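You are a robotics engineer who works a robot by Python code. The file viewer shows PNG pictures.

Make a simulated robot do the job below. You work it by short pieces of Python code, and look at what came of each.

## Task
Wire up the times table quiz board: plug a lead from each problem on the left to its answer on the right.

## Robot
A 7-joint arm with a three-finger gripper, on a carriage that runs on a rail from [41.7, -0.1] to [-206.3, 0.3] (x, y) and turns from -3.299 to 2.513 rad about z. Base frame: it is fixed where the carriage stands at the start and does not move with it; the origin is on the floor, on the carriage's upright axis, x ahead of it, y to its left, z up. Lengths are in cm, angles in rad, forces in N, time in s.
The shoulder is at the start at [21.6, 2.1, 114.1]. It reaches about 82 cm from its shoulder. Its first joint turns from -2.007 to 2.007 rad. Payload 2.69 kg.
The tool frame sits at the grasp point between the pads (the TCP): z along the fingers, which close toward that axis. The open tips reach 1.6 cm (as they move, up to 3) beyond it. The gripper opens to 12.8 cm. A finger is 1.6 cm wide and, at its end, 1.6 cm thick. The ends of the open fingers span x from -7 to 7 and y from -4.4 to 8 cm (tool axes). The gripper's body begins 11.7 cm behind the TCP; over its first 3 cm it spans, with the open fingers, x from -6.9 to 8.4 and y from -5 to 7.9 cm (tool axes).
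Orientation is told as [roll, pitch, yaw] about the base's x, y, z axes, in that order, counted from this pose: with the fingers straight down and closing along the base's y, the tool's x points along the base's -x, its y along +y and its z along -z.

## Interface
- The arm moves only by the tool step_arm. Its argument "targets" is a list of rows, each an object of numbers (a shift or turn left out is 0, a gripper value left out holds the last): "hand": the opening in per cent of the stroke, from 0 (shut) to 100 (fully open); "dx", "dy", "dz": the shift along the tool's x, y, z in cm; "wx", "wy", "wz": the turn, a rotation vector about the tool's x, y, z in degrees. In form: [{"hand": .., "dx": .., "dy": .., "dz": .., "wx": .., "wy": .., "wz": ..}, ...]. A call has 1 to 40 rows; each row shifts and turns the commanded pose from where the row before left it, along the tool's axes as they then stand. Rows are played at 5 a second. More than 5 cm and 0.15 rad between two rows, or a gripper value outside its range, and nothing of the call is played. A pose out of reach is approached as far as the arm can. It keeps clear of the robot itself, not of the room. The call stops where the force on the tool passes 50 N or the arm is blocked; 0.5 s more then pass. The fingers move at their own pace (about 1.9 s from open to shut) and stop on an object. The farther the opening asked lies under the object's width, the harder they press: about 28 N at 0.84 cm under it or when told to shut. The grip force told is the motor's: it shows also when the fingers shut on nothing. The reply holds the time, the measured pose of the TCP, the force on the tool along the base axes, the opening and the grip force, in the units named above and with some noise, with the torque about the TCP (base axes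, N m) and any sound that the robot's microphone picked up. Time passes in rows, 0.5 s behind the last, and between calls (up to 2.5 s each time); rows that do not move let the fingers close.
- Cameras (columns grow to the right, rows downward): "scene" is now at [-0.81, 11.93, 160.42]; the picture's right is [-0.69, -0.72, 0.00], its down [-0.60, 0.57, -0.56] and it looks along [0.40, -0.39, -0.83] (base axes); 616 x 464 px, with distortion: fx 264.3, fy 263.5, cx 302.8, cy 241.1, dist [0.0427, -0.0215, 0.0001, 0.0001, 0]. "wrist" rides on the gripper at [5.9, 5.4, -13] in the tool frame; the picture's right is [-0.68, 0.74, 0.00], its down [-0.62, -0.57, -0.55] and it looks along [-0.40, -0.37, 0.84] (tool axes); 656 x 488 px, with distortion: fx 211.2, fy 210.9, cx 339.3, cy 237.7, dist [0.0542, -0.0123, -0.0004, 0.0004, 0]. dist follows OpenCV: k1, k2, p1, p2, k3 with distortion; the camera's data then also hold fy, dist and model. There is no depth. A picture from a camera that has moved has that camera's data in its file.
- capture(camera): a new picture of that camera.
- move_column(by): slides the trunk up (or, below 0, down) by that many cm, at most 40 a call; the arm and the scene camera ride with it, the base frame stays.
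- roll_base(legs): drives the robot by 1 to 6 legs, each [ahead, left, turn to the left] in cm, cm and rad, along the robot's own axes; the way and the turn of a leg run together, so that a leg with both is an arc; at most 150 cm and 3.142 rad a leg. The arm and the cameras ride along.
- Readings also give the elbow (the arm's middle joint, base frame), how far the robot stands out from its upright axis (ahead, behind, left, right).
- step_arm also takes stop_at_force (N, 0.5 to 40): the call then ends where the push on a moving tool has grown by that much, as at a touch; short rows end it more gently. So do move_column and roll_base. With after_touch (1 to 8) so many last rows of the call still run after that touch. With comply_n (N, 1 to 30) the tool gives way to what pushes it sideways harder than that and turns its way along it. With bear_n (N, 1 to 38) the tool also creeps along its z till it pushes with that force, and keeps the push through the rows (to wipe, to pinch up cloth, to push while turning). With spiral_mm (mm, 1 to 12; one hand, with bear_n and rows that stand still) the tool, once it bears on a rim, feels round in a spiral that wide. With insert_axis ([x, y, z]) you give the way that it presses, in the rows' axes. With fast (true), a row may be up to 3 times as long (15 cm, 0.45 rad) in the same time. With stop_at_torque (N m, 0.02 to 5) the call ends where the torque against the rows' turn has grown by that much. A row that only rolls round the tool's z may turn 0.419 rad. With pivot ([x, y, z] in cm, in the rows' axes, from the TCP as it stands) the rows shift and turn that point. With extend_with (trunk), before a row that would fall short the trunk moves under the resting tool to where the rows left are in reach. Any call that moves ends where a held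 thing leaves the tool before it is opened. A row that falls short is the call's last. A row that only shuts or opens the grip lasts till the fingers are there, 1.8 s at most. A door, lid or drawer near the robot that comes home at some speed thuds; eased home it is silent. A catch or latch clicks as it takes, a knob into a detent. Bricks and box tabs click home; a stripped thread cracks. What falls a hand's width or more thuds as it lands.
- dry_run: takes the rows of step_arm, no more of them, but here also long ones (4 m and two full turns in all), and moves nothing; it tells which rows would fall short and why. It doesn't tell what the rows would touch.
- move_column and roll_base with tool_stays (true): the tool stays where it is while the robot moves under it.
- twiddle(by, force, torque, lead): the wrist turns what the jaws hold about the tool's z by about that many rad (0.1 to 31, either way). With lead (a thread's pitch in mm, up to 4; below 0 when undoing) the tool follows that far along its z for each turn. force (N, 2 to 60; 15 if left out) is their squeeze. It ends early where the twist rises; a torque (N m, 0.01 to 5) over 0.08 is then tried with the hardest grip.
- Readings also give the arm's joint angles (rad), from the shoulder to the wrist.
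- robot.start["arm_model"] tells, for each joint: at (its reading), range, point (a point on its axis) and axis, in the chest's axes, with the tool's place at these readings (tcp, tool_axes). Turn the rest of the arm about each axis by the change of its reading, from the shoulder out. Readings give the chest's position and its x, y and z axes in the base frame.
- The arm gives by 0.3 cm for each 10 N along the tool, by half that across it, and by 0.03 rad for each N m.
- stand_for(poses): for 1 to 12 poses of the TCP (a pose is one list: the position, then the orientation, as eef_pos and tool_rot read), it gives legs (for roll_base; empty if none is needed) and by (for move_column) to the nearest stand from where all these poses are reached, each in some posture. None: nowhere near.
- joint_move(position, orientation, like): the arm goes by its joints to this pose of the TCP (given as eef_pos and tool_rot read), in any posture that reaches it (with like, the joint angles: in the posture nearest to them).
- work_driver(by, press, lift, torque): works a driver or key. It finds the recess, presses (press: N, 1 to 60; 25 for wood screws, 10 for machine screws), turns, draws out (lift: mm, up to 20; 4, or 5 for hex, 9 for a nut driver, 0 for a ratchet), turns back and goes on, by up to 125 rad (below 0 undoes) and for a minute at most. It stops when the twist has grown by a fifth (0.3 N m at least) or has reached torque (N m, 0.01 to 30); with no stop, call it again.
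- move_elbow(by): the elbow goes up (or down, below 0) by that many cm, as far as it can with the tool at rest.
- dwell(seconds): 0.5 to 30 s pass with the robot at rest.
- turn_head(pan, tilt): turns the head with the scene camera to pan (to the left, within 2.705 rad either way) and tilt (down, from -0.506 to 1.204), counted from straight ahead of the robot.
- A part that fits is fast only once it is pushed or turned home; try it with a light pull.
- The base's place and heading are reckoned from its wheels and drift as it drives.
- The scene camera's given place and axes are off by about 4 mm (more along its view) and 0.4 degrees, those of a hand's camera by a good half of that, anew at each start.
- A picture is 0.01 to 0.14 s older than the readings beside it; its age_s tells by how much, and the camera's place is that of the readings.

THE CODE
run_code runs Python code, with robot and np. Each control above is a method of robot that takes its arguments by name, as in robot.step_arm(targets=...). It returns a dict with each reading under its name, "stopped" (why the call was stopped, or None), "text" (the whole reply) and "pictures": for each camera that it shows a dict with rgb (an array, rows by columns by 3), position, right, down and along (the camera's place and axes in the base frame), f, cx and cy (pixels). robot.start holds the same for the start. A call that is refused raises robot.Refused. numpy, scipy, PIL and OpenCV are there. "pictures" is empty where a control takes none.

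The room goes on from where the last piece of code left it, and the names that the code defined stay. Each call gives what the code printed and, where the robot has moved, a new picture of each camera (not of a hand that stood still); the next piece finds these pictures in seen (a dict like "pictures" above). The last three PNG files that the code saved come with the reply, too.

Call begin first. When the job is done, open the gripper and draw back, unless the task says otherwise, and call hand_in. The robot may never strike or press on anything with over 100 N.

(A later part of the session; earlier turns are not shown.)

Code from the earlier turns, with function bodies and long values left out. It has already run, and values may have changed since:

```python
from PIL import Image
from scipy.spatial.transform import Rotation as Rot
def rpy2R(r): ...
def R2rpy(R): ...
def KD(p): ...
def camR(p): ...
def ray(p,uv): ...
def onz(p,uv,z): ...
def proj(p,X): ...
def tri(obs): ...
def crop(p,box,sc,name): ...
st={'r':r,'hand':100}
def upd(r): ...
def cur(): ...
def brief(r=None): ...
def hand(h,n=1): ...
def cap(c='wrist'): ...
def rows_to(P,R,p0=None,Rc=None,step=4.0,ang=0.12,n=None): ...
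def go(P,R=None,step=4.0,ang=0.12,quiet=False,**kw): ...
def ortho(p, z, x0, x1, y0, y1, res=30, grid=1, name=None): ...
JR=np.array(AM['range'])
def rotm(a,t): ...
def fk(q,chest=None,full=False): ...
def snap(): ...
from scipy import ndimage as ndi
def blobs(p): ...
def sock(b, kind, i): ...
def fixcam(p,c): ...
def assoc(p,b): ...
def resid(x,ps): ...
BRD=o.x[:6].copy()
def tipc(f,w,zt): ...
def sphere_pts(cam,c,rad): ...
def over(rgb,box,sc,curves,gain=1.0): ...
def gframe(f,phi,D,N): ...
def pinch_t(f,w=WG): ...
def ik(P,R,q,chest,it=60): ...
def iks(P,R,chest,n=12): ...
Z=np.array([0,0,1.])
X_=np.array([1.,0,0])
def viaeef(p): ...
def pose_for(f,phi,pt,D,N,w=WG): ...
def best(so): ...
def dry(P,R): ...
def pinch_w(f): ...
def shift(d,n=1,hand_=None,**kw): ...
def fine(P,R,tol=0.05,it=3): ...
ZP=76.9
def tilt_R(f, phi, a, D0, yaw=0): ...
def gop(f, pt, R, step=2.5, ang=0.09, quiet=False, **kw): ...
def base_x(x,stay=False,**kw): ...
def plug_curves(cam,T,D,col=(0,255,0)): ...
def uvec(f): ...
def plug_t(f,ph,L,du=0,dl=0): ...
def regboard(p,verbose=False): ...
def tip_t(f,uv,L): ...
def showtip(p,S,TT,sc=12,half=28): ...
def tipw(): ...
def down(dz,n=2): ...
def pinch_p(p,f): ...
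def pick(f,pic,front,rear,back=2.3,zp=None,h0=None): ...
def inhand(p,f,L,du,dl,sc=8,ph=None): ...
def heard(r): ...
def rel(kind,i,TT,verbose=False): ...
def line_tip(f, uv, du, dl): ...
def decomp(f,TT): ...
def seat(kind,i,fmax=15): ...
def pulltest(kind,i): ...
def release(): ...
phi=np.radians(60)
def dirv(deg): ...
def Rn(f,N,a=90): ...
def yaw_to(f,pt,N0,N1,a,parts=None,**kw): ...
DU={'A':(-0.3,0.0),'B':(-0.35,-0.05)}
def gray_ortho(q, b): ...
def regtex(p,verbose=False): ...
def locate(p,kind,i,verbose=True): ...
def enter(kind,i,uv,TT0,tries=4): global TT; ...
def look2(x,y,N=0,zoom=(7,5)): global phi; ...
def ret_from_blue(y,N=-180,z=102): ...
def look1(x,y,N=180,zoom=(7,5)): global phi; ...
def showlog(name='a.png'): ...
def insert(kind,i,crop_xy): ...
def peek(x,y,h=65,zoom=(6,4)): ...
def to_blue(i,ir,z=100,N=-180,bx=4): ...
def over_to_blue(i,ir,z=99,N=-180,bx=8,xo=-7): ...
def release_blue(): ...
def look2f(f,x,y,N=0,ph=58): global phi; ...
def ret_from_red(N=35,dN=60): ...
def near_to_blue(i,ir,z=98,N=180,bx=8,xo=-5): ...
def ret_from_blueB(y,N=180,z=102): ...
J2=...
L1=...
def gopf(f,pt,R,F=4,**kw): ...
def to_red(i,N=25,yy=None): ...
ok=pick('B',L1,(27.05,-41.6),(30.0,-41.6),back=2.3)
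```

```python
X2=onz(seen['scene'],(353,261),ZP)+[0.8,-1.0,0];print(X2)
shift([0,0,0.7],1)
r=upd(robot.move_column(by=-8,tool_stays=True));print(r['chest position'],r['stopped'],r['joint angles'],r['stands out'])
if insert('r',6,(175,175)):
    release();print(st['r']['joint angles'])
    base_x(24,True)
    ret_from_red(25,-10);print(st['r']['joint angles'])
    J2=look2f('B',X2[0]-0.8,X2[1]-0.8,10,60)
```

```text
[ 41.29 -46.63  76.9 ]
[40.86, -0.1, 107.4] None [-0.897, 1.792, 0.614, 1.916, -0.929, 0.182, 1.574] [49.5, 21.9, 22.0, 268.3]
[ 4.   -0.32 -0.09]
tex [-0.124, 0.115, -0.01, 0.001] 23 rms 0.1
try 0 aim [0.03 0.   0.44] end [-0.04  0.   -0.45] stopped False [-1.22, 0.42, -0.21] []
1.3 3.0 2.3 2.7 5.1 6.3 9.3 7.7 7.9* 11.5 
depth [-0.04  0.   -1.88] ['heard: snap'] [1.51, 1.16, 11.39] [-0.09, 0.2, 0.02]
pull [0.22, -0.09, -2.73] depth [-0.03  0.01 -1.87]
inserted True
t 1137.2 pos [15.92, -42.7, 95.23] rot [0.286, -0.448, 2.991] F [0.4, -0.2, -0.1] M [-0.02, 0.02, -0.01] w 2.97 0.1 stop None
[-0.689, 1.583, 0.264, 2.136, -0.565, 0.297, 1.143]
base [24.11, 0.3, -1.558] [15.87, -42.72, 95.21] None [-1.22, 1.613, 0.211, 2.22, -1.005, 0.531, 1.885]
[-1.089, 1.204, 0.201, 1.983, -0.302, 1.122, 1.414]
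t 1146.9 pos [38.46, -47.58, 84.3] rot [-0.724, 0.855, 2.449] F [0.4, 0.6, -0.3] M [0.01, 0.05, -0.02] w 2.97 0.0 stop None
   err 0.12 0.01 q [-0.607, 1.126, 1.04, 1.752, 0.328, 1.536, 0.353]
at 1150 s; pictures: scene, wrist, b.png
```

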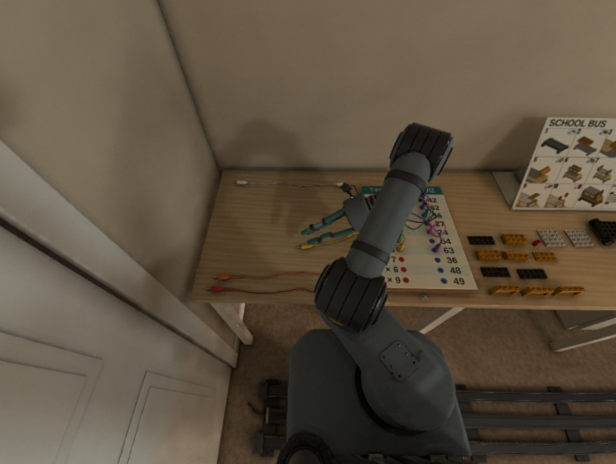

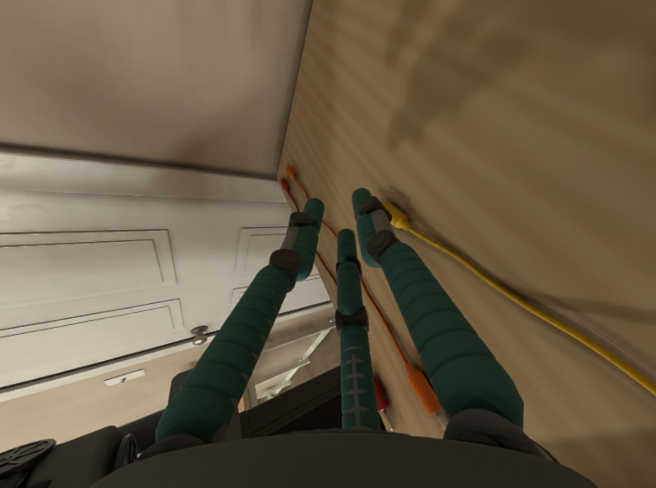

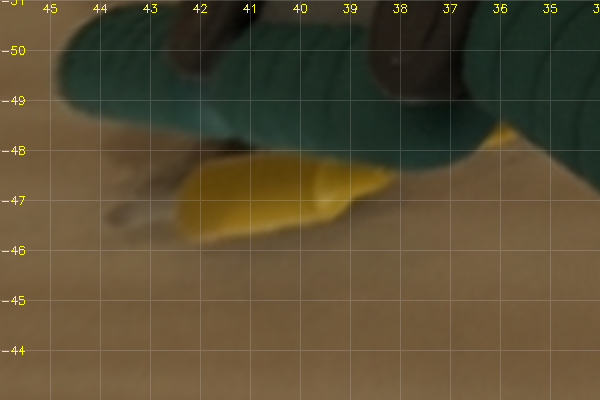

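```python
shift([0,2.5,0],3);J2=snap();ortho(viaeef(J2),ZP,35,47,-51,-43,res=50,name='b.png');
```

```text
at 1151 s; pictures: scene, wrist, b.png
```

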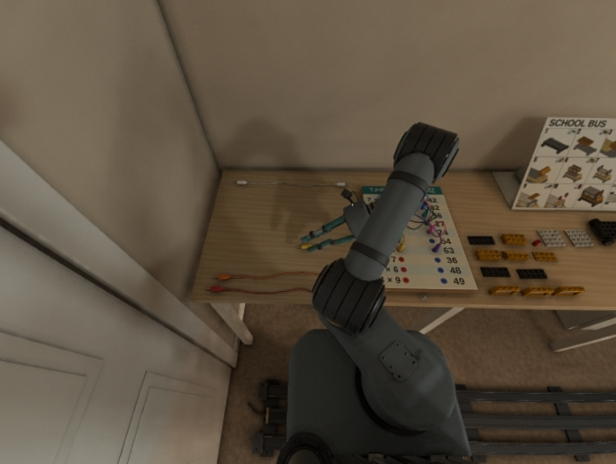

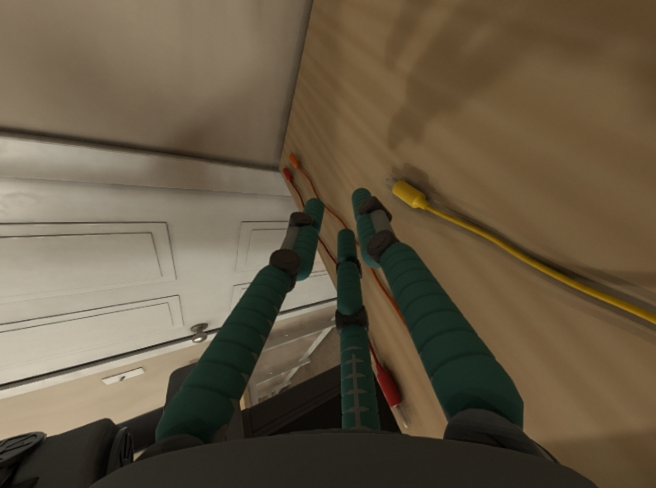

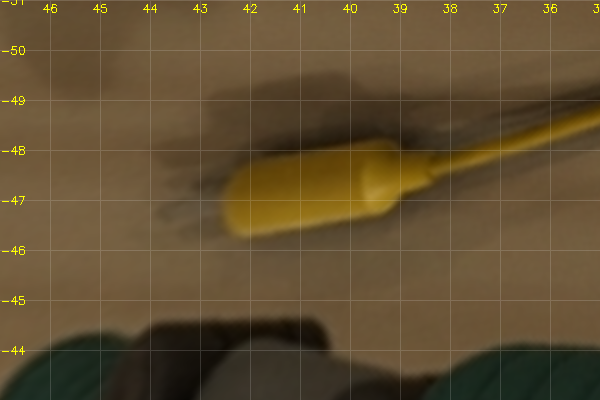

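```python
ok=pick('B',J2,(42.15,-47.05),(39.3,-47.48),back=2.3);print(ok)
if ok:
    r=upd(robot.move_column(by=4,tool_stays=True));print(r['chest position'],r['stopped'])
    H2=near_to_blue(8,6,z=95,N=160,bx=16,xo=-2)
```

```text
touch True [-0.16 -0.06  0.2 ]
t 1159.2 pos [38.22, -47.74, 78.97] rot [-0.705, 0.851, 2.444] F [0.7, -0.5, -0.5] M [-0.03, 0.01, -0.01] w 1.85 25.5 stop None
t 1161.8 pos [38.21, -47.41, 83.98] rot [-0.706, 0.85, 2.446] F [0.3, -1.0, -0.2] M [0.02, 0.0, -0.01] w 1.85 25.2 stop None
True
[23.94, -0.02, 111.05] None
base [15.92, -0.17, -1.559] [26.73, -40.48, 93.07] None [-1.126, 1.251, 0.278, 2.232, -0.188, 0.726, 1.175]
t 1192.5 pos [-1.4, -37.43, 86.72] rot [0.283, -0.446, -0.939] F [-0.5, 0.5, -0.3] M [-0.02, 0.04, 0.03] w 1.85 25.2 stop None
[-0.089, 1.335, 0.709, 2.025, 0.147, 1.023, -2.557]
at 1193 s; pictures: scene, wrist, a.png
```

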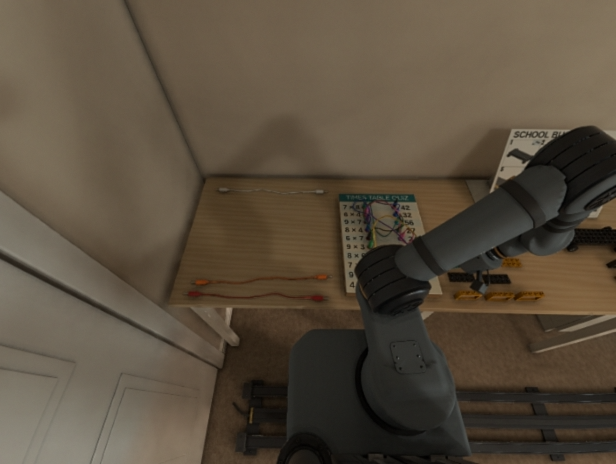

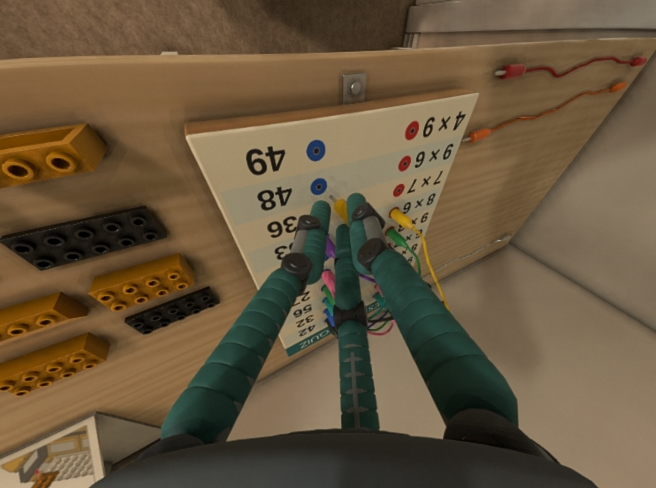

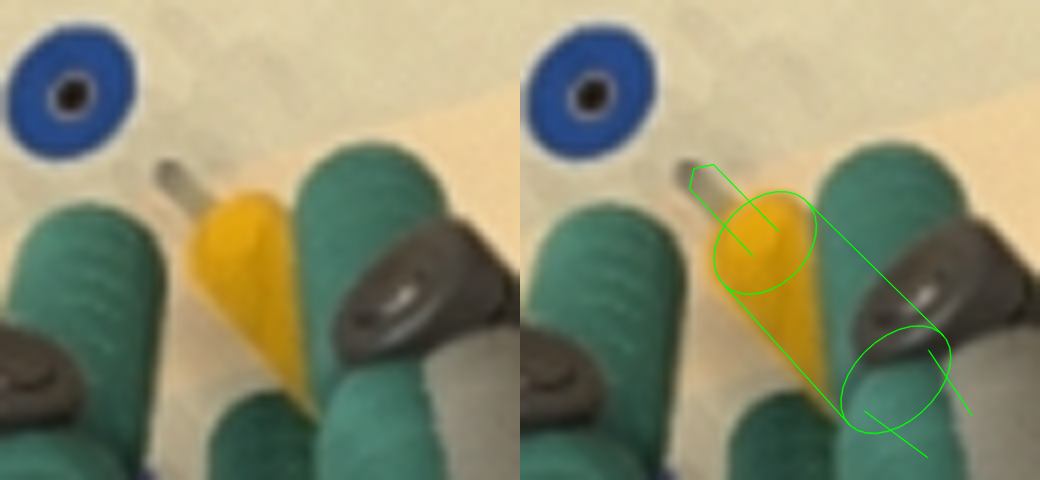

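```python
if insert('b',8,(163,166)):
    release_blue();ret_from_blueB(-48,160,z=103)
    L1=look1(28,-38.3)
    crop(cap('scene'),(380,150,560,310),4,'c.png')
```

```text
[ 4.28 -0.31 -0.11]
tex [-0.069, 0.036, 0.053, 0.001] 29 rms 0.15
try 0 aim [-0.   -0.02  0.54] end [ 0.04 -0.05 -0.49] stopped False [-0.02, -0.09, 0.05] []
2.8 2.4 2.4 3.2 6.7 9.6 8.2 8.5* 15.0 
depth [ 0.05 -0.08 -1.88] ['heard: snap'] [-0.51, 2.53, 14.52] [0.01, -0.29, 0.05]
pull [0.51, 2.79, -8.04] depth [ 0.02 -0.08 -1.85]
inserted True
t 1215.7 pos [-7.85, -36.73, 88.76] rot [0.281, -0.448, -0.933] F [0.2, 0.3, -0.5] M [0.01, -0.04, -0.02] w 2.93 0.1 stop None
base [40.61, 0.08, -1.564] [25.84, -48.22, 105.19] None [-0.248, 0.866, 0.229, 1.721, -0.401, 1.415, -2.059]
t 1225.5 pos [30.63, -40.96, 84.75] rot [-0.716, 0.848, -0.864] F [-0.1, -0.1, 0.4] M [-0.06, -0.01, 0.01] w 2.93 0.0 stop None
   err 0.21 0.005 q [-1.335, 1.375, 1.058, 2.032, -1.911, 1.232, 0.124]
at 1226 s; pictures: scene, wrist, b.png, c.png
```

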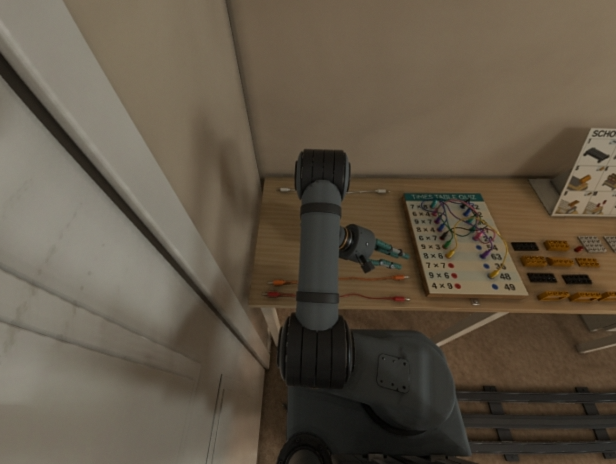

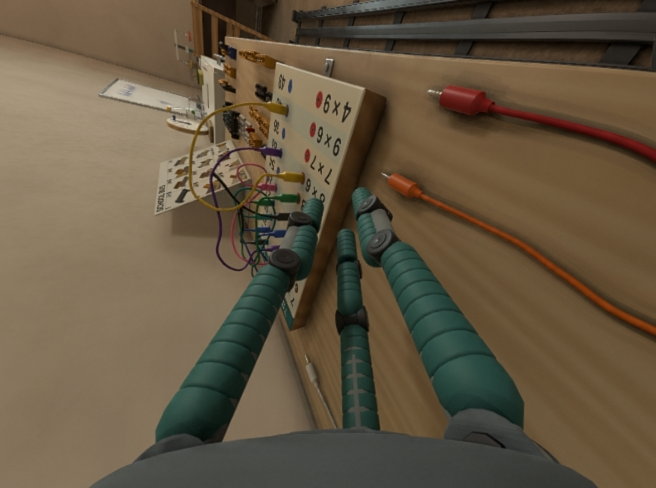

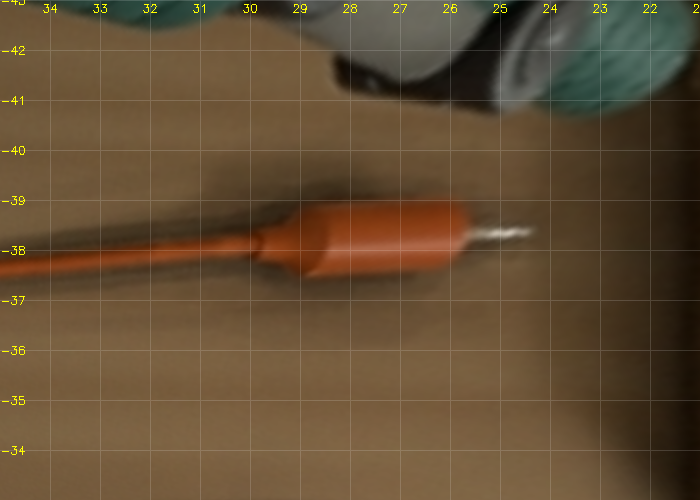

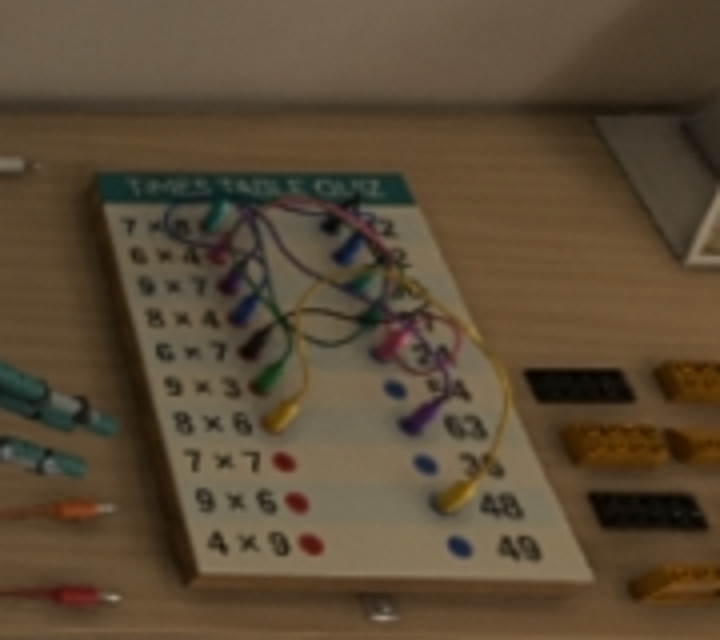

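```python
brief();print(L1['P'],np.degrees(phi))
ok=pick('B',L1,(25.95,-38.3),(28.9,-38.2),back=2.3);print(ok)
if ok:
    gopf('B',[27.5,-40,85],Rn('B',180,40),F=6)
    base_x(31,True)
    H2=to_red(7,N=20,yy=-42)
```

```text
t 1226.1 pos [30.54, -41.06, 84.68] rot [-0.714, 0.847, -0.861] F [0.9, 0.1, 0.5] M [0.0, 0.04, -0.03] w 2.93 0.1 stop None
[ 30.54 -41.06  84.68] 59.99999999999999
touch True [0.09 0.06 0.11]
t 1234.2 pos [29.83, -38.13, 78.92] rot [-0.707, 0.854, -0.821] F [0.3, 0.5, -1.0] M [0.02, 0.0, 0.03] w 1.79 26.9 stop None
t 1236.8 pos [29.7, -38.19, 84.0] rot [-0.705, 0.854, -0.822] F [0.2, -0.4, -0.7] M [0.03, -0.03, 0.02] w 1.74 27.1 stop None
True
base [31.45, 0.1, -1.563] [27.54, -40.15, 87.51] None [-0.855, 1.096, 0.429, 2.47, -1.285, 0.431, -0.262]
[-0.278, 0.714, 0.305, 2.559, -0.094, 0.321, -1.546]
[-0.545, 1.136, 0.405, 2.365, -0.103, 0.433, -0.869]
[-0.6, 1.237, 0.407, 2.314, -0.112, 0.49, -0.07]
[-0.67, 1.309, 0.447, 2.236, -0.14, 0.532, 0.981]
[-1.74, 2.164, 0.728, 1.915, -1.4, 0.449, 2.407]
[-1.559, 2.166, 0.75, 1.887, -1.449, 0.353, 2.342]
at 1255 s; pictures: scene, wrist, a.png
```

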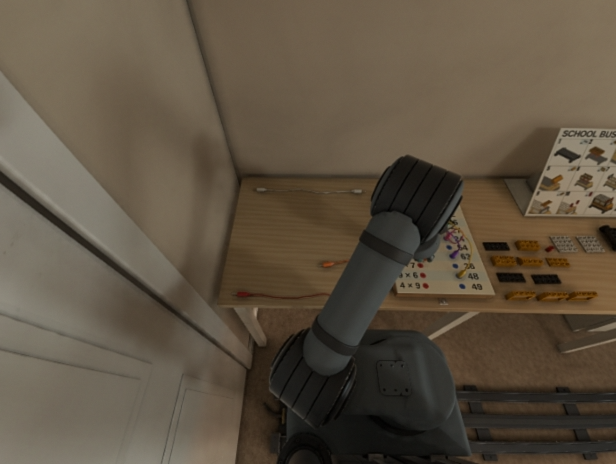

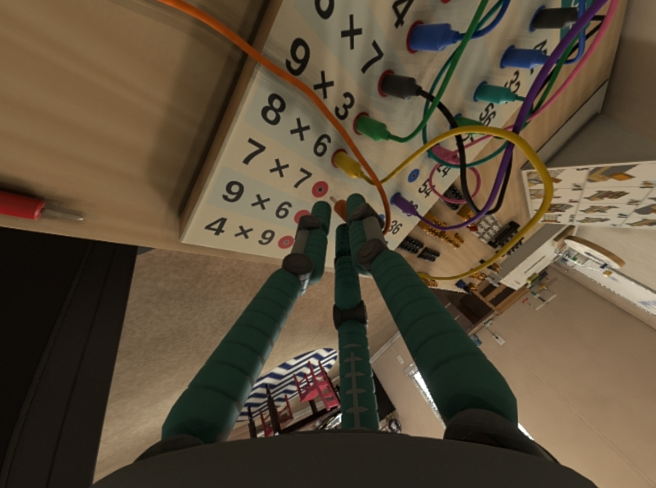

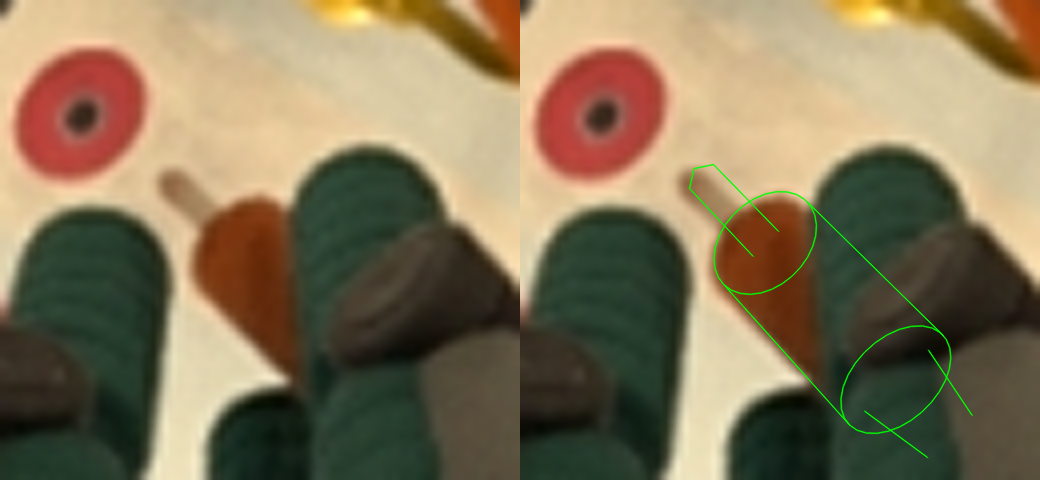

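```python
def look2B(x,y,N=10):
    global phi
    phi=np.radians(60)
    gop('B',[x,y+1,89],Rn('B',N,30),step=3,quiet=True)
    gop('B',[x-0.5,y+2.6,82.5],Rn('B',N,0));p=snap()
    ortho(viaeef(p),ZP,int(x)-6,int(x)+6,int(y)-4,int(y)+4,res=50,name='b.png');return p
X2=onz(seen['scene'],(328,264),ZP)+[0.5,-1.2,0];print(X2)
if insert('r',7,(167,177)):
    release();print(st['r']['joint angles'])
    ret_from_red(20,-10);print(st['r']['joint angles'])
    J2=look2B(X2[0]-0.8,X2[1],10)
```

```text
[ 40.39 -43.33  76.9 ]
[ 4.08 -0.28 -0.16]
tex [-0.209, 0.172, 0.25, 0.002] 16 rms 0.15
try 0 aim [ 0.08 -0.02  0.46] end [ 0.04 -0.04 -0.41] stopped False [0.43, 2.01, 1.22] []
2.8 2.7 2.6 5.1 7.0 9.0 12.5 9.9* 12.8 
depth [ 0.01 -0.02 -1.71] ['heard: snap'] [2.21, 4.37, 12.56] [0.01, 0.18, -0.07]
pull [1.3, 2.37, -6.87] depth [ 0.04  0.   -1.7 ]
inserted True
t 1279.2 pos [15.84, -39.95, 95.57] rot [0.28, -0.446, 2.901] F [0.8, 0.0, 0.6] M [-0.02, -0.04, 0.01] w 2.97 0.1 stop None
[-1.276, 1.89, 0.368, 2.157, -1.143, 0.393, 1.991]
[-1.021, 1.384, 0.209, 2.164, -0.237, 0.895, 1.33]
t 1285.0 pos [37.74, -40.88, 84.16] rot [-0.725, 0.851, 2.447] F [0.7, 0.7, 0.8] M [-0.03, -0.02, -0.01] w 2.97 0.0 stop None
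   err 0.28 0.009 q [-0.435, 1.213, 1.122, 1.857, 0.182, 1.403, 0.229]
at 1286 s; pictures: scene, wrist, b.png
```

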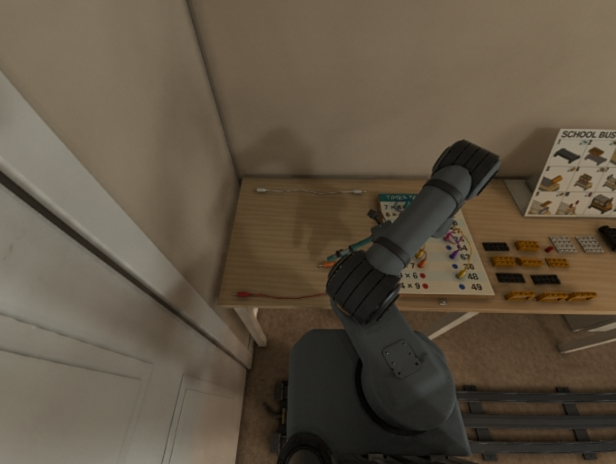

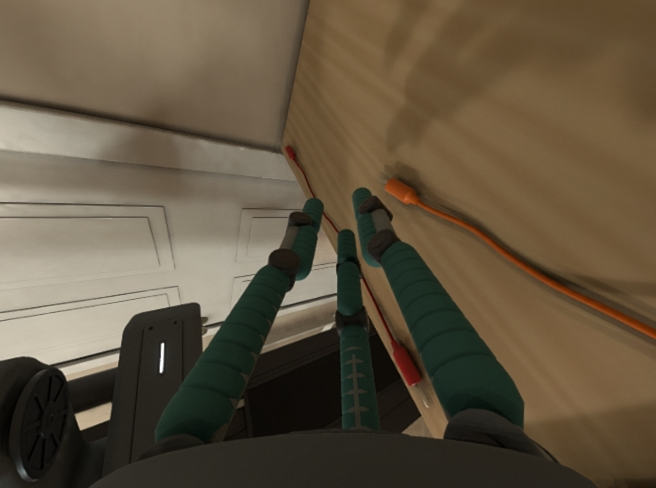

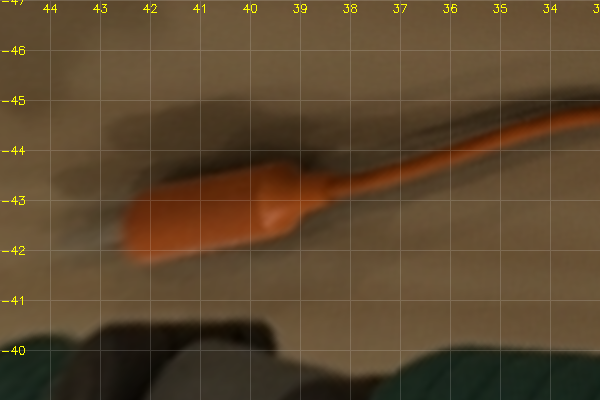

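```python
ok=pick('B',J2,(42.25,-42.47),(39.4,-43.03),back=2.3);print(ok)
if ok:
    H2=near_to_blue(9,7,z=94,N=155,bx=18,xo=-2)
    print(H2 is not None,st['r']['joint angles'])
```

```text
touch True [-0.21 -0.1   0.07]
t 1293.6 pos [38.32, -43.3, 78.89] rot [-0.715, 0.854, 2.481] F [0.9, 0.2, -0.2] M [-0.01, 0.0, 0.01] w 1.87 25.6 stop None
t 1296.3 pos [38.32, -43.26, 83.94] rot [-0.715, 0.854, 2.481] F [0.6, 0.2, -0.3] M [0.01, 0.0, 0.01] w 1.87 25.1 stop None
True
base [17.46, 0.2, -1.564] [26.6, -36.96, 92.21] None [-1.108, 1.321, 0.215, 2.391, -0.159, 0.62, 1.119]
t 1326.5 pos [-1.3, -33.83, 86.61] rot [0.276, -0.445, -1.022] F [0.3, 0.4, -0.2] M [0.01, 0.0, 0.01] w 1.87 24.9 stop None
[-0.082, 1.466, 0.682, 2.04, 0.105, 1.038, -2.583]
True [-0.082, 1.466, 0.681, 2.04, 0.105, 1.04, -2.583]
at 1327 s; pictures: scene, wrist, a.png
```

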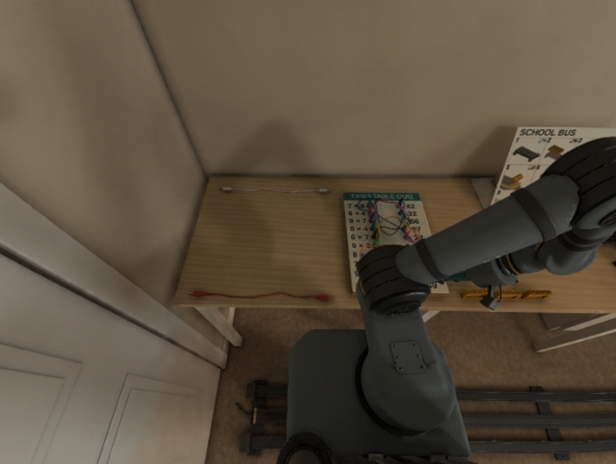

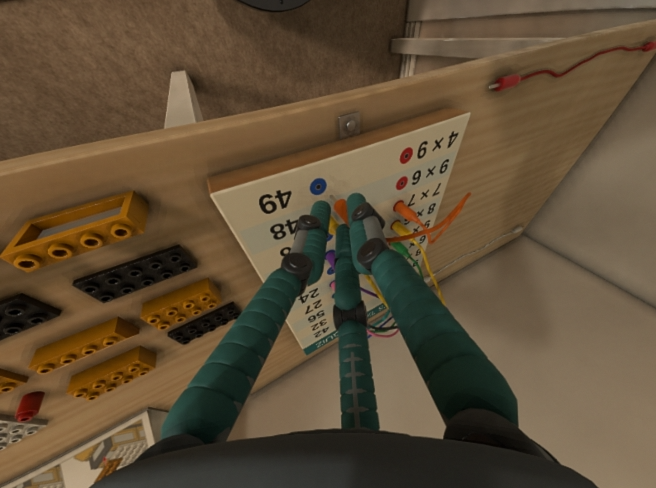

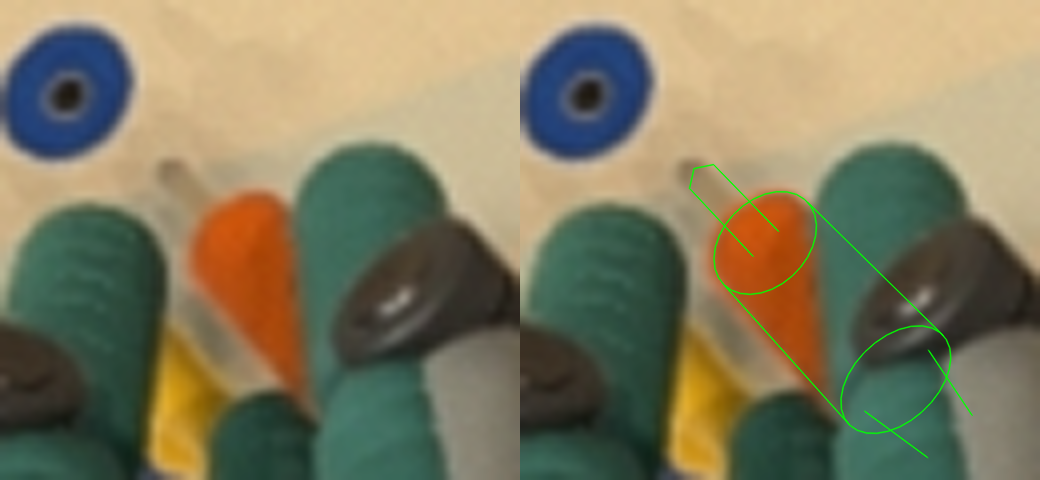

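```python
if insert('b',9,(166,165)):
    release_blue();ret_from_blueB(-46,155,z=103)
    base_x(36)
    gop('B',[33,-40,91],Rn('B',180,45),step=3)
    dry(*pose_for('B',phi,[29,-31,77],-X_,Z))
    crop(cap('scene'),(370,150,550,310),4,'c.png')
```

```text
[ 4.25 -0.33 -0.08]
tex [-0.16, 0.063, 0.004, 0.002] 22 rms 0.07
try 0 aim [ 0.03 -0.01  0.52] end [ 0.04 -0.05 -0.4 ] stopped False [0.2, -0.37, -0.38] []
1.5 3.3 2.3 2.5 4.4 8.4 9.7 7.5* 10.9 
depth [ 0.05 -0.09 -1.92] ['heard: snap'] [-2.02, -1.41, 10.72] [-0.17, -0.15, -0.01]
pull [-2.34, 0.51, -7.32] depth [ 0.04 -0.07 -1.88]
inserted True
t 1350.2 pos [-7.54, -32.73, 88.64] rot [0.287, -0.446, -1.027] F [0.5, 0.4, 0.5] M [0.03, -0.03, 0.02] w 2.9 0.0 stop None
base [35.97, -0.2, -1.57] [19.64, -45.94, 105.2] None [-0.25, 0.949, 0.204, 1.731, -0.408, 1.433, -2.155]
t 1358.0 pos [32.76, -40.08, 93.37] rot [-0.135, 0.226, -0.541] F [0.0, 0.1, -0.4] M [-0.03, -0.01, -0.02] w 2.9 0.0 stop None
   err 0.09 0.003 q [-0.834, 1.162, 0.206, 2.367, -0.658, 0.623, -1.101]
every row is in reach
at 1358 s; pictures: scene, wrist, c.png
```

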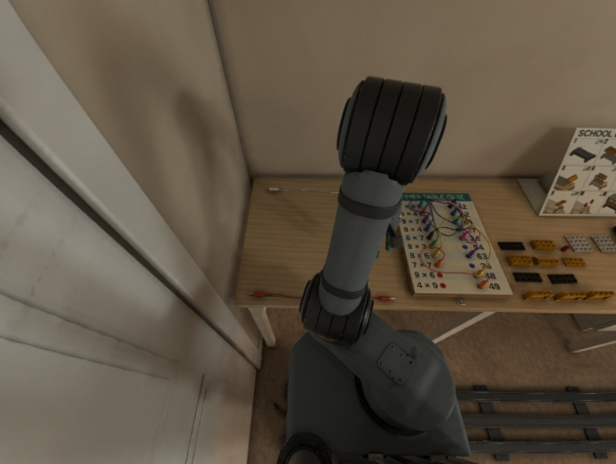

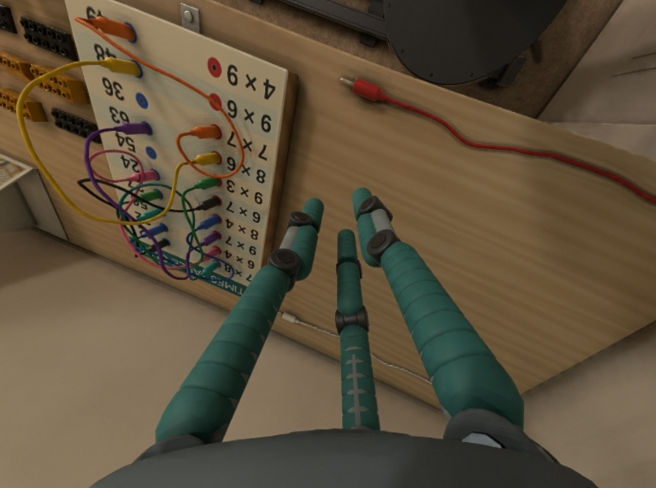

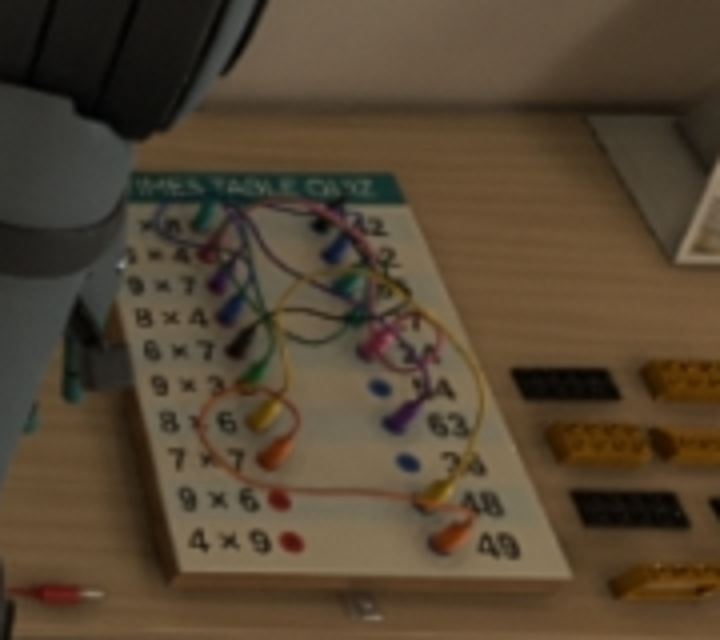

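```python
O1=snap()
gop('B',[30,-34,83],Rn('B',180,0));L1=snap()
ortho(viaeef(L1),ZP,22,35,-35,-26,res=50,name='b.png')
def cable_z(pa,pb,pts,test):
    m=test(pb['rgb'].astype(float)+1);dt=ndi.distance_transform_edt(~m)
    for uv in pts:
        zs=np.arange(79.4,100,0.1);X=np.array([onz(viaeef(pa),uv,z) for z in zs]);q=proj(viaeef(pb),X)
        d=ndi.map_coordinates(dt,[q[:,1],q[:,0]],order=1,cval=99);lab,n=ndi.label(d<0.6)
        print(uv,[np.round(X[lab==k].mean(0),1).tolist() for k in range(1,n+1)])
cable_z(O1,L1,[(185,165),(215,177),(240,165),(236,130),(215,101),(180,82),(140,61),(100,37),(78,20)],lambda im:(im[...,0]>1.9*im[...,1])&(im[...,1]>1.7*im[...,2]))
crop(L1,(170,60,400,260),4,'c.png')
```

```text
t 1360.8 pos [31.56, -33.91, 84.85] rot [-0.722, 0.854, -0.859] F [0.0, 0.2, 0.4] M [-0.01, 0.01, -0.01] w 2.9 0.1 stop None
   err 0.09 0.009 q [-1.501, 1.358, 1.002, 2.248, -1.826, 1.225, 0.311]
(185, 165) [[11.2, -45.1, 84.5]]
(215, 177) []
(240, 165) []
(236, 130) [[16.3, -39.3, 82.4], [20.0, -37.9, 87.5]]
(215, 101) []
(180, 82) []
(140, 61) []
(100, 37) []
(78, 20) [[-2.2, -34.8, 82.6], [0.8, -34.6, 84.6]]
at 1361 s; pictures: scene, wrist, b.png, c.png
```

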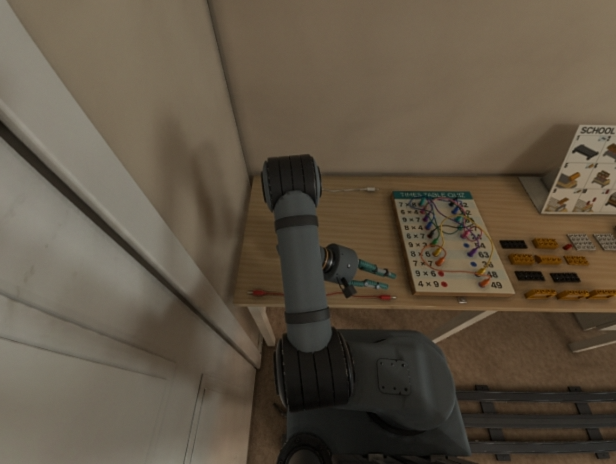

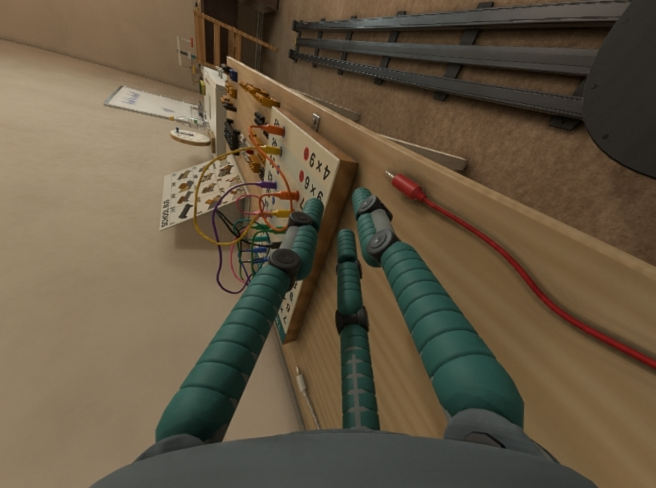

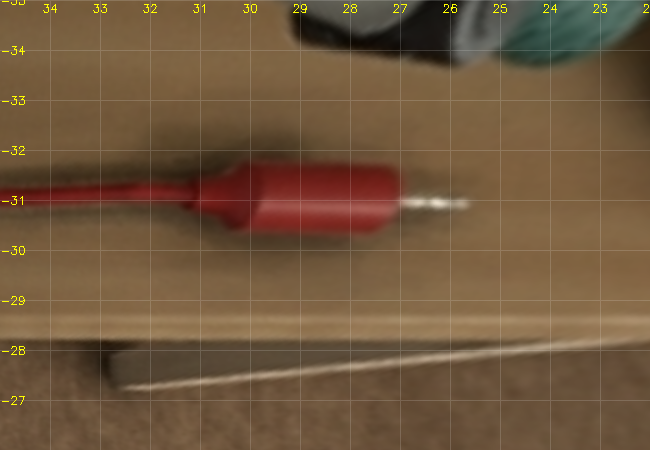

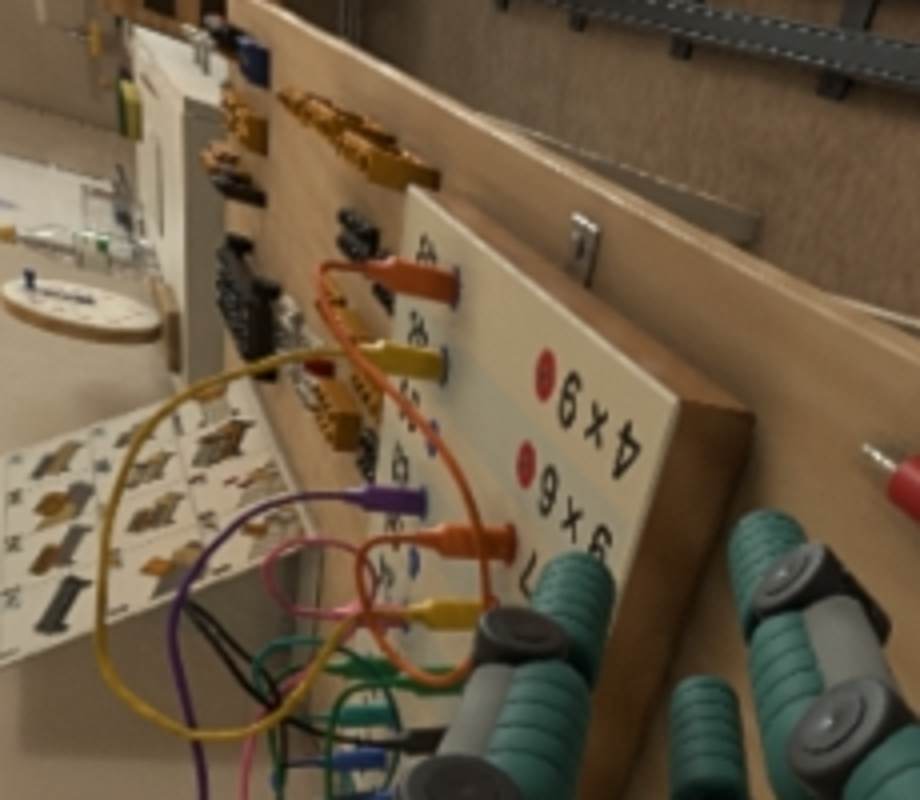

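```python
cable_z(O1,L1,[(240,165),(243,148),(236,130),(226,114),(200,91),(180,82),(140,61),(100,37)],lambda im:(im[...,0]>1.75*im[...,1])&(im[...,0]>2.6*im[...,2]))
ok=pick('B',L1,(27.35,-31.0),(30.3,-31.08),back=2.4);print(ok)
if ok:
    seq=[([29,-38,84.5],180,25),([27,-40,85.5],180,60),([26,-40,85.5],130,60),([25,-40,85.5],80,60),([24,-39,85.5],25,60),([21,-35,85.5],25,90),([17,-32.5,85.2],25,90)]
    for pt,n,a in seq:
        ok=gopf('B',pt,Rn('B',n,a),F=6,ang=0.12);print(st['r']['joint angles'])
        if not ok: break
    H2=snap();Image.fromarray(inhand(H2,'B',4.1,*DU['B'])).save('a.png')
```

```text
(240, 165) []
(243, 148) [[20.6, -39.3, 87.2]]
(236, 130) [[16.4, -39.3, 82.5], [20.0, -37.9, 87.5]]
(226, 114) [[15.4, -38.0, 82.8]]
(200, 91) [[13.1, -36.6, 83.7]]
(180, 82) [[11.1, -36.5, 84.0], [12.6, -36.3, 85.5]]
(140, 61) [[8.0, -35.9, 85.1], [10.0, -35.7, 86.8]]
(100, 37) [[-4.0, -36.0, 79.5], [4.3, -35.2, 85.5]]
touch True [ 0.   -0.09  0.11]
t 1369.6 pos [31.24, -31.21, 78.94] rot [-0.711, 0.848, -0.889] F [-0.1, -0.1, -0.4] M [-0.01, 0.01, 0.03] w 1.77 28.2 stop None
t 1372.2 pos [31.18, -31.19, 83.92] rot [-0.711, 0.846, -0.887] F [-0.1, 0.4, -0.2] M [0.03, 0.04, 0.02] w 1.77 27.9 stop None
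True
[-1.185, 1.382, 0.574, 2.377, -1.676, 0.693, 0.014]
[-0.295, 0.956, 0.316, 2.454, -0.115, 0.429, -1.803]
[-0.38, 1.117, 0.34, 2.388, -0.122, 0.489, -1.033]
[-0.466, 1.225, 0.353, 2.354, -0.134, 0.496, -0.171]
[-0.522, 1.318, 0.38, 2.304, -0.141, 0.532, 0.735]
[-1.826, 2.381, 0.592, 2.175, -1.915, 0.328, 2.805]
t 1388.4 pos [19.56, -32.69, 86.88] rot [0.272, -0.448, 2.997] F [0.8, 0.0, -0.2] M [0.04, 0.02, 0.0] w 1.77 28.0 stop None
   err 1.32 0.009 q [-1.644, 2.375, 0.571, 2.234, -2.248, 0.288, 2.995]
[-1.644, 2.375, 0.571, 2.234, -2.248, 0.288, 2.995]
at 1389 s; pictures: scene, wrist, a.png
```

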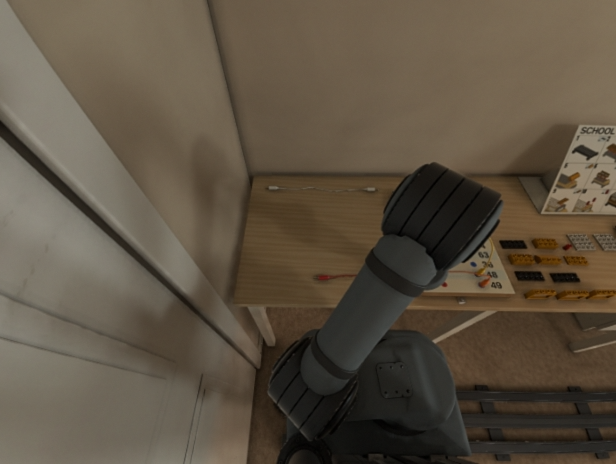

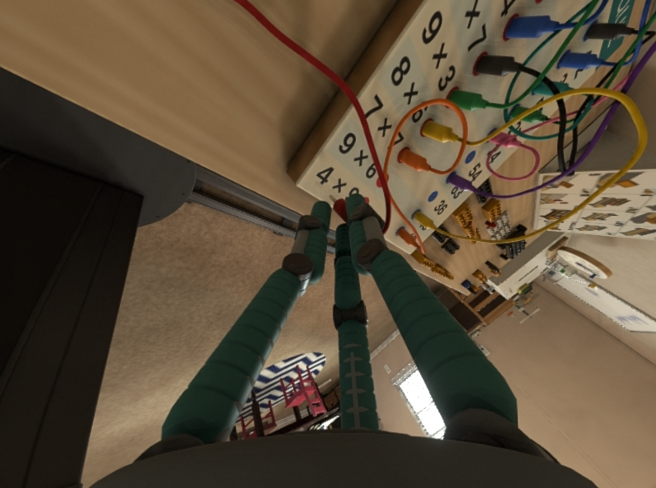

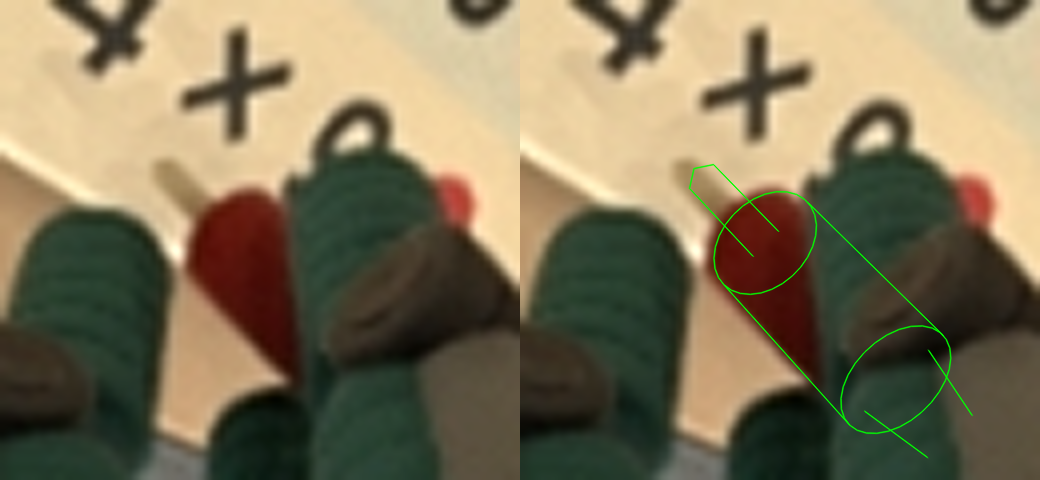

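```python
def margin(q):
    m=np.minimum(q-JR[:,0],JR[:,1]-q);return min(m.min(),abs(q[5]))
def study(P,R,chest,n=25):
    so=[q for q in iks(P,R,chest,n) if q[5]>0]
    if not so: return None
    q=max(so,key=margin);return round(margin(q),2),np.round(q,1).tolist()
for N in (10,30,60):
  for bx,hd,cz in [(41,-np.pi/2,111),(41,-2.2,105),(20,-np.pi/2,111),(20,-np.pi/2,120),(5,-np.pi/2,111),(-10,-1.0,111),(-20,-0.8,111)]:
    P,R=pose_for('B',phi,[11.25,-35.5,83],-Z,dirv(N))
    print(N,bx,round(hd,1),cz,study(P,R,[bx,0,cz,hd]))
```

```text
10 41 -1.6 111 (np.float64(0.08), [-0.7, 1.7, 0.7, 2.3, -2.7, 0.4, -2.9])
10 41 -2.2 105 (np.float64(0.14), [-1.8, 2.0, 0.6, 2.0, -1.4, 0.3, 2.2])
10 20 -1.6 111 (np.float64(0.11), [-1.8, 2.1, 0.7, 2.1, -1.6, 0.5, 2.9])
10 20 -1.6 120 (np.float64(0.3), [1.0, -1.8, 1.0, 2.3, -1.3, 0.5, -2.5])
10 5 -1.6 111 (np.float64(0.07), [-1.3, 1.0, 0.6, 2.5, -1.6, 0.6, -2.8])
10 -10 -1.0 111 (np.float64(0.25), [-1.3, 1.4, 0.8, 1.8, -1.0, 1.0, 2.8])
10 -20 -0.8 111 (np.float64(0.35), [-1.6, 1.7, 1.3, 0.8, -1.0, 1.7, 2.2])
30 41 -1.6 111 (np.float64(0.1), [1.7, -1.7, 0.6, 2.5, -2.2, 0.6, -2.8])
30 41 -2.2 105 (np.float64(0.3), [1.3, -2.0, 0.5, 2.3, -1.4, 0.6, 2.7])
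30 20 -1.6 111 (np.float64(0.03), [-1.8, 2.2, 0.7, 2.3, -2.4, 0.5, -3.0])
30 20 -1.6 120 (np.float64(0.15), [1.0, -2.0, 1.0, 2.4, -1.8, 0.6, -2.2])
30 5 -1.6 111 (np.float64(0.11), [0.2, -1.6, 0.6, 2.5, -0.9, 0.6, -2.8])
30 -10 -1.0 111 (np.float64(0.3), [-1.7, 1.7, 0.8, 1.8, -1.1, 0.8, 2.7])
30 -20 -0.8 111 (np.float64(0.48), [-1.4, 1.4, 0.9, 1.6, -1.0, 1.0, 2.5])
60 41 -1.6 111 (np.float64(0.18), [-0.7, 2.2, 0.7, 2.1, 1.5, 0.5, -2.1])
60 41 -2.2 105 (np.float64(0.03), [-0.9, 1.8, 0.4, 2.5, 1.6, 0.5, -2.3])
60 20 -1.6 111 None
60 20 -1.6 120 None
60 5 -1.6 111 (np.float64(0.03), [0.8, -2.2, 0.7, 2.4, -1.3, 0.7, -3.0])
60 -10 -1.0 111 (np.float64(0.09), [-1.8, 1.9, 0.7, 2.1, -1.7, 0.5, 2.9])
60 -20 -0.8 111 (np.float64(0.34), [1.3, -2.0, 1.0, 1.5, -0.9, 1.2, 2.6])
at 1389 s; pictures: none, as the robot has not moved
```

```python
gop('B',[22,-36,86.5],Rn('B',28,85))
gop('B',[24,-40,86],Rn('B',45,60))
def base_to(x,hd,stay=True):
    # turn on the spot and drive along the rail as two separate legs
    h=st['r']['robot x, y, heading'][2]
    if abs(hd-h)>0.02:
        r=upd(robot.roll_base(legs=[[0,0,float(hd-h)]],tool_stays=stay));print('turn',r['robot x, y, heading'],r['eef_pos'],r['stopped'],r['joint angles'])
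        if r['stopped']: return r
    return base_x(x,stay)
base_x(8,True)
base_to(-18,-0.85)
dry(*pose_for('B',phi,[15,-33.5,84.2],-Z,dirv(28)));dry(*pose_for('B',phi,[11.25,-38.1,81.5],-Z,dirv(28)))
```

```text
t 1389.9 pos [23.54, -35.15, 88.11] rot [0.226, -0.377, 3.06] F [0.2, -0.6, 0.8] M [-0.01, -0.01, 0.02] w 1.77 27.9 stop None
   err 0.09 0.006 q [-1.319, 2.047, 0.435, 2.367, -2.042, 0.195, 2.805]
t 1392.5 pos [24.57, -39.31, 88.47] rot [0.001, 0.003, -2.877] F [-0.4, -0.8, -0.3] M [0.0, -0.02, -0.01] w 1.77 28.0 stop None
   err 0.24 0.004 q [-0.682, 1.489, 0.442, 2.166, -0.152, 0.621, 0.342]
base [8.2, -0.06, -1.562] [24.7, -39.3, 88.34] None [-1.232, 1.185, 0.393, 2.271, -0.136, 0.553, 1.216]
turn [8.1, -0.13, -0.854] [24.66, -39.33, 88.32] None [-0.627, 1.438, 0.464, 2.124, -0.157, 0.635, 1.042]
base [-18.13, 0.14, -0.854] [24.61, -39.14, 88.42] None [-0.777, 0.895, 0.698, 1.637, -0.248, 0.934, 1.656]
every row is in reach
every row is in reach
at 1411 s; pictures: scene, wrist
```

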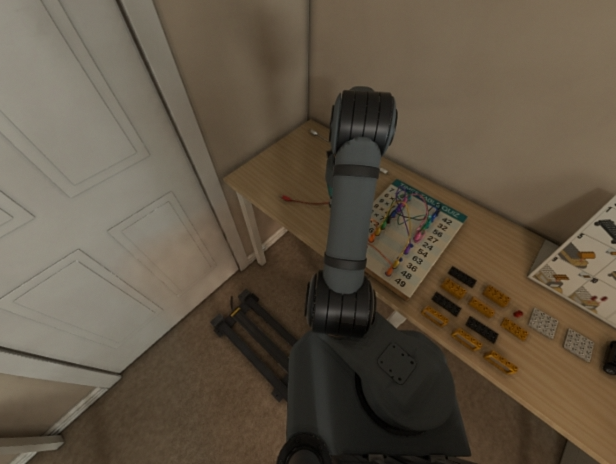

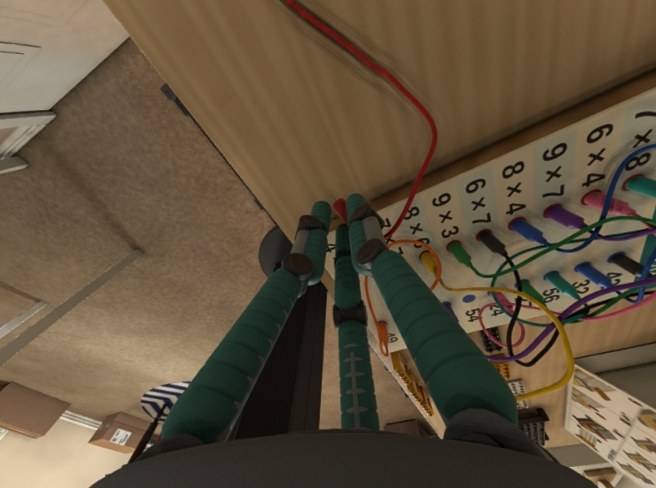

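```python
for pt in ([21,-35,85.4],[15,-33,84.6],[12,-33.8,84.4],[11.25,-38.1,84.4]):
    ok=gopf('B',pt,Rn('B',30,90),F=4,step=1.5);print(ok,st['r']['joint angles'],st['r']['wrist_force'])
    if not ok: break
H2=snap();Image.fromarray(inhand(H2,'B',4.1,*DU['B'])).save('a.png');regtex(H2,True)
Image.fromarray(over(H2['rgb'],(220,100,480,300),4,[],1.3)).save('b.png')
```

```text
True [-1.035, 0.836, 0.853, 1.573, -0.904, 1.19, 2.543] [-0.6, 0.0, 0.2]
True [-1.147, 1.035, 0.766, 1.833, -0.949, 0.988, 2.684] [-0.4, 0.3, 0.3]
True [-1.162, 1.121, 0.738, 1.916, -1.0, 0.908, 2.717] [0.1, -0.3, 0.1]
True [-1.063, 1.103, 0.771, 1.838, -1.019, 0.923, 2.641] [-0.5, 0.2, -0.6]
tex [-0.104, 0.162, 0.094, 0.002] 13 rms 0.1
at 1421 s; pictures: scene, wrist, a.png, b.png
```

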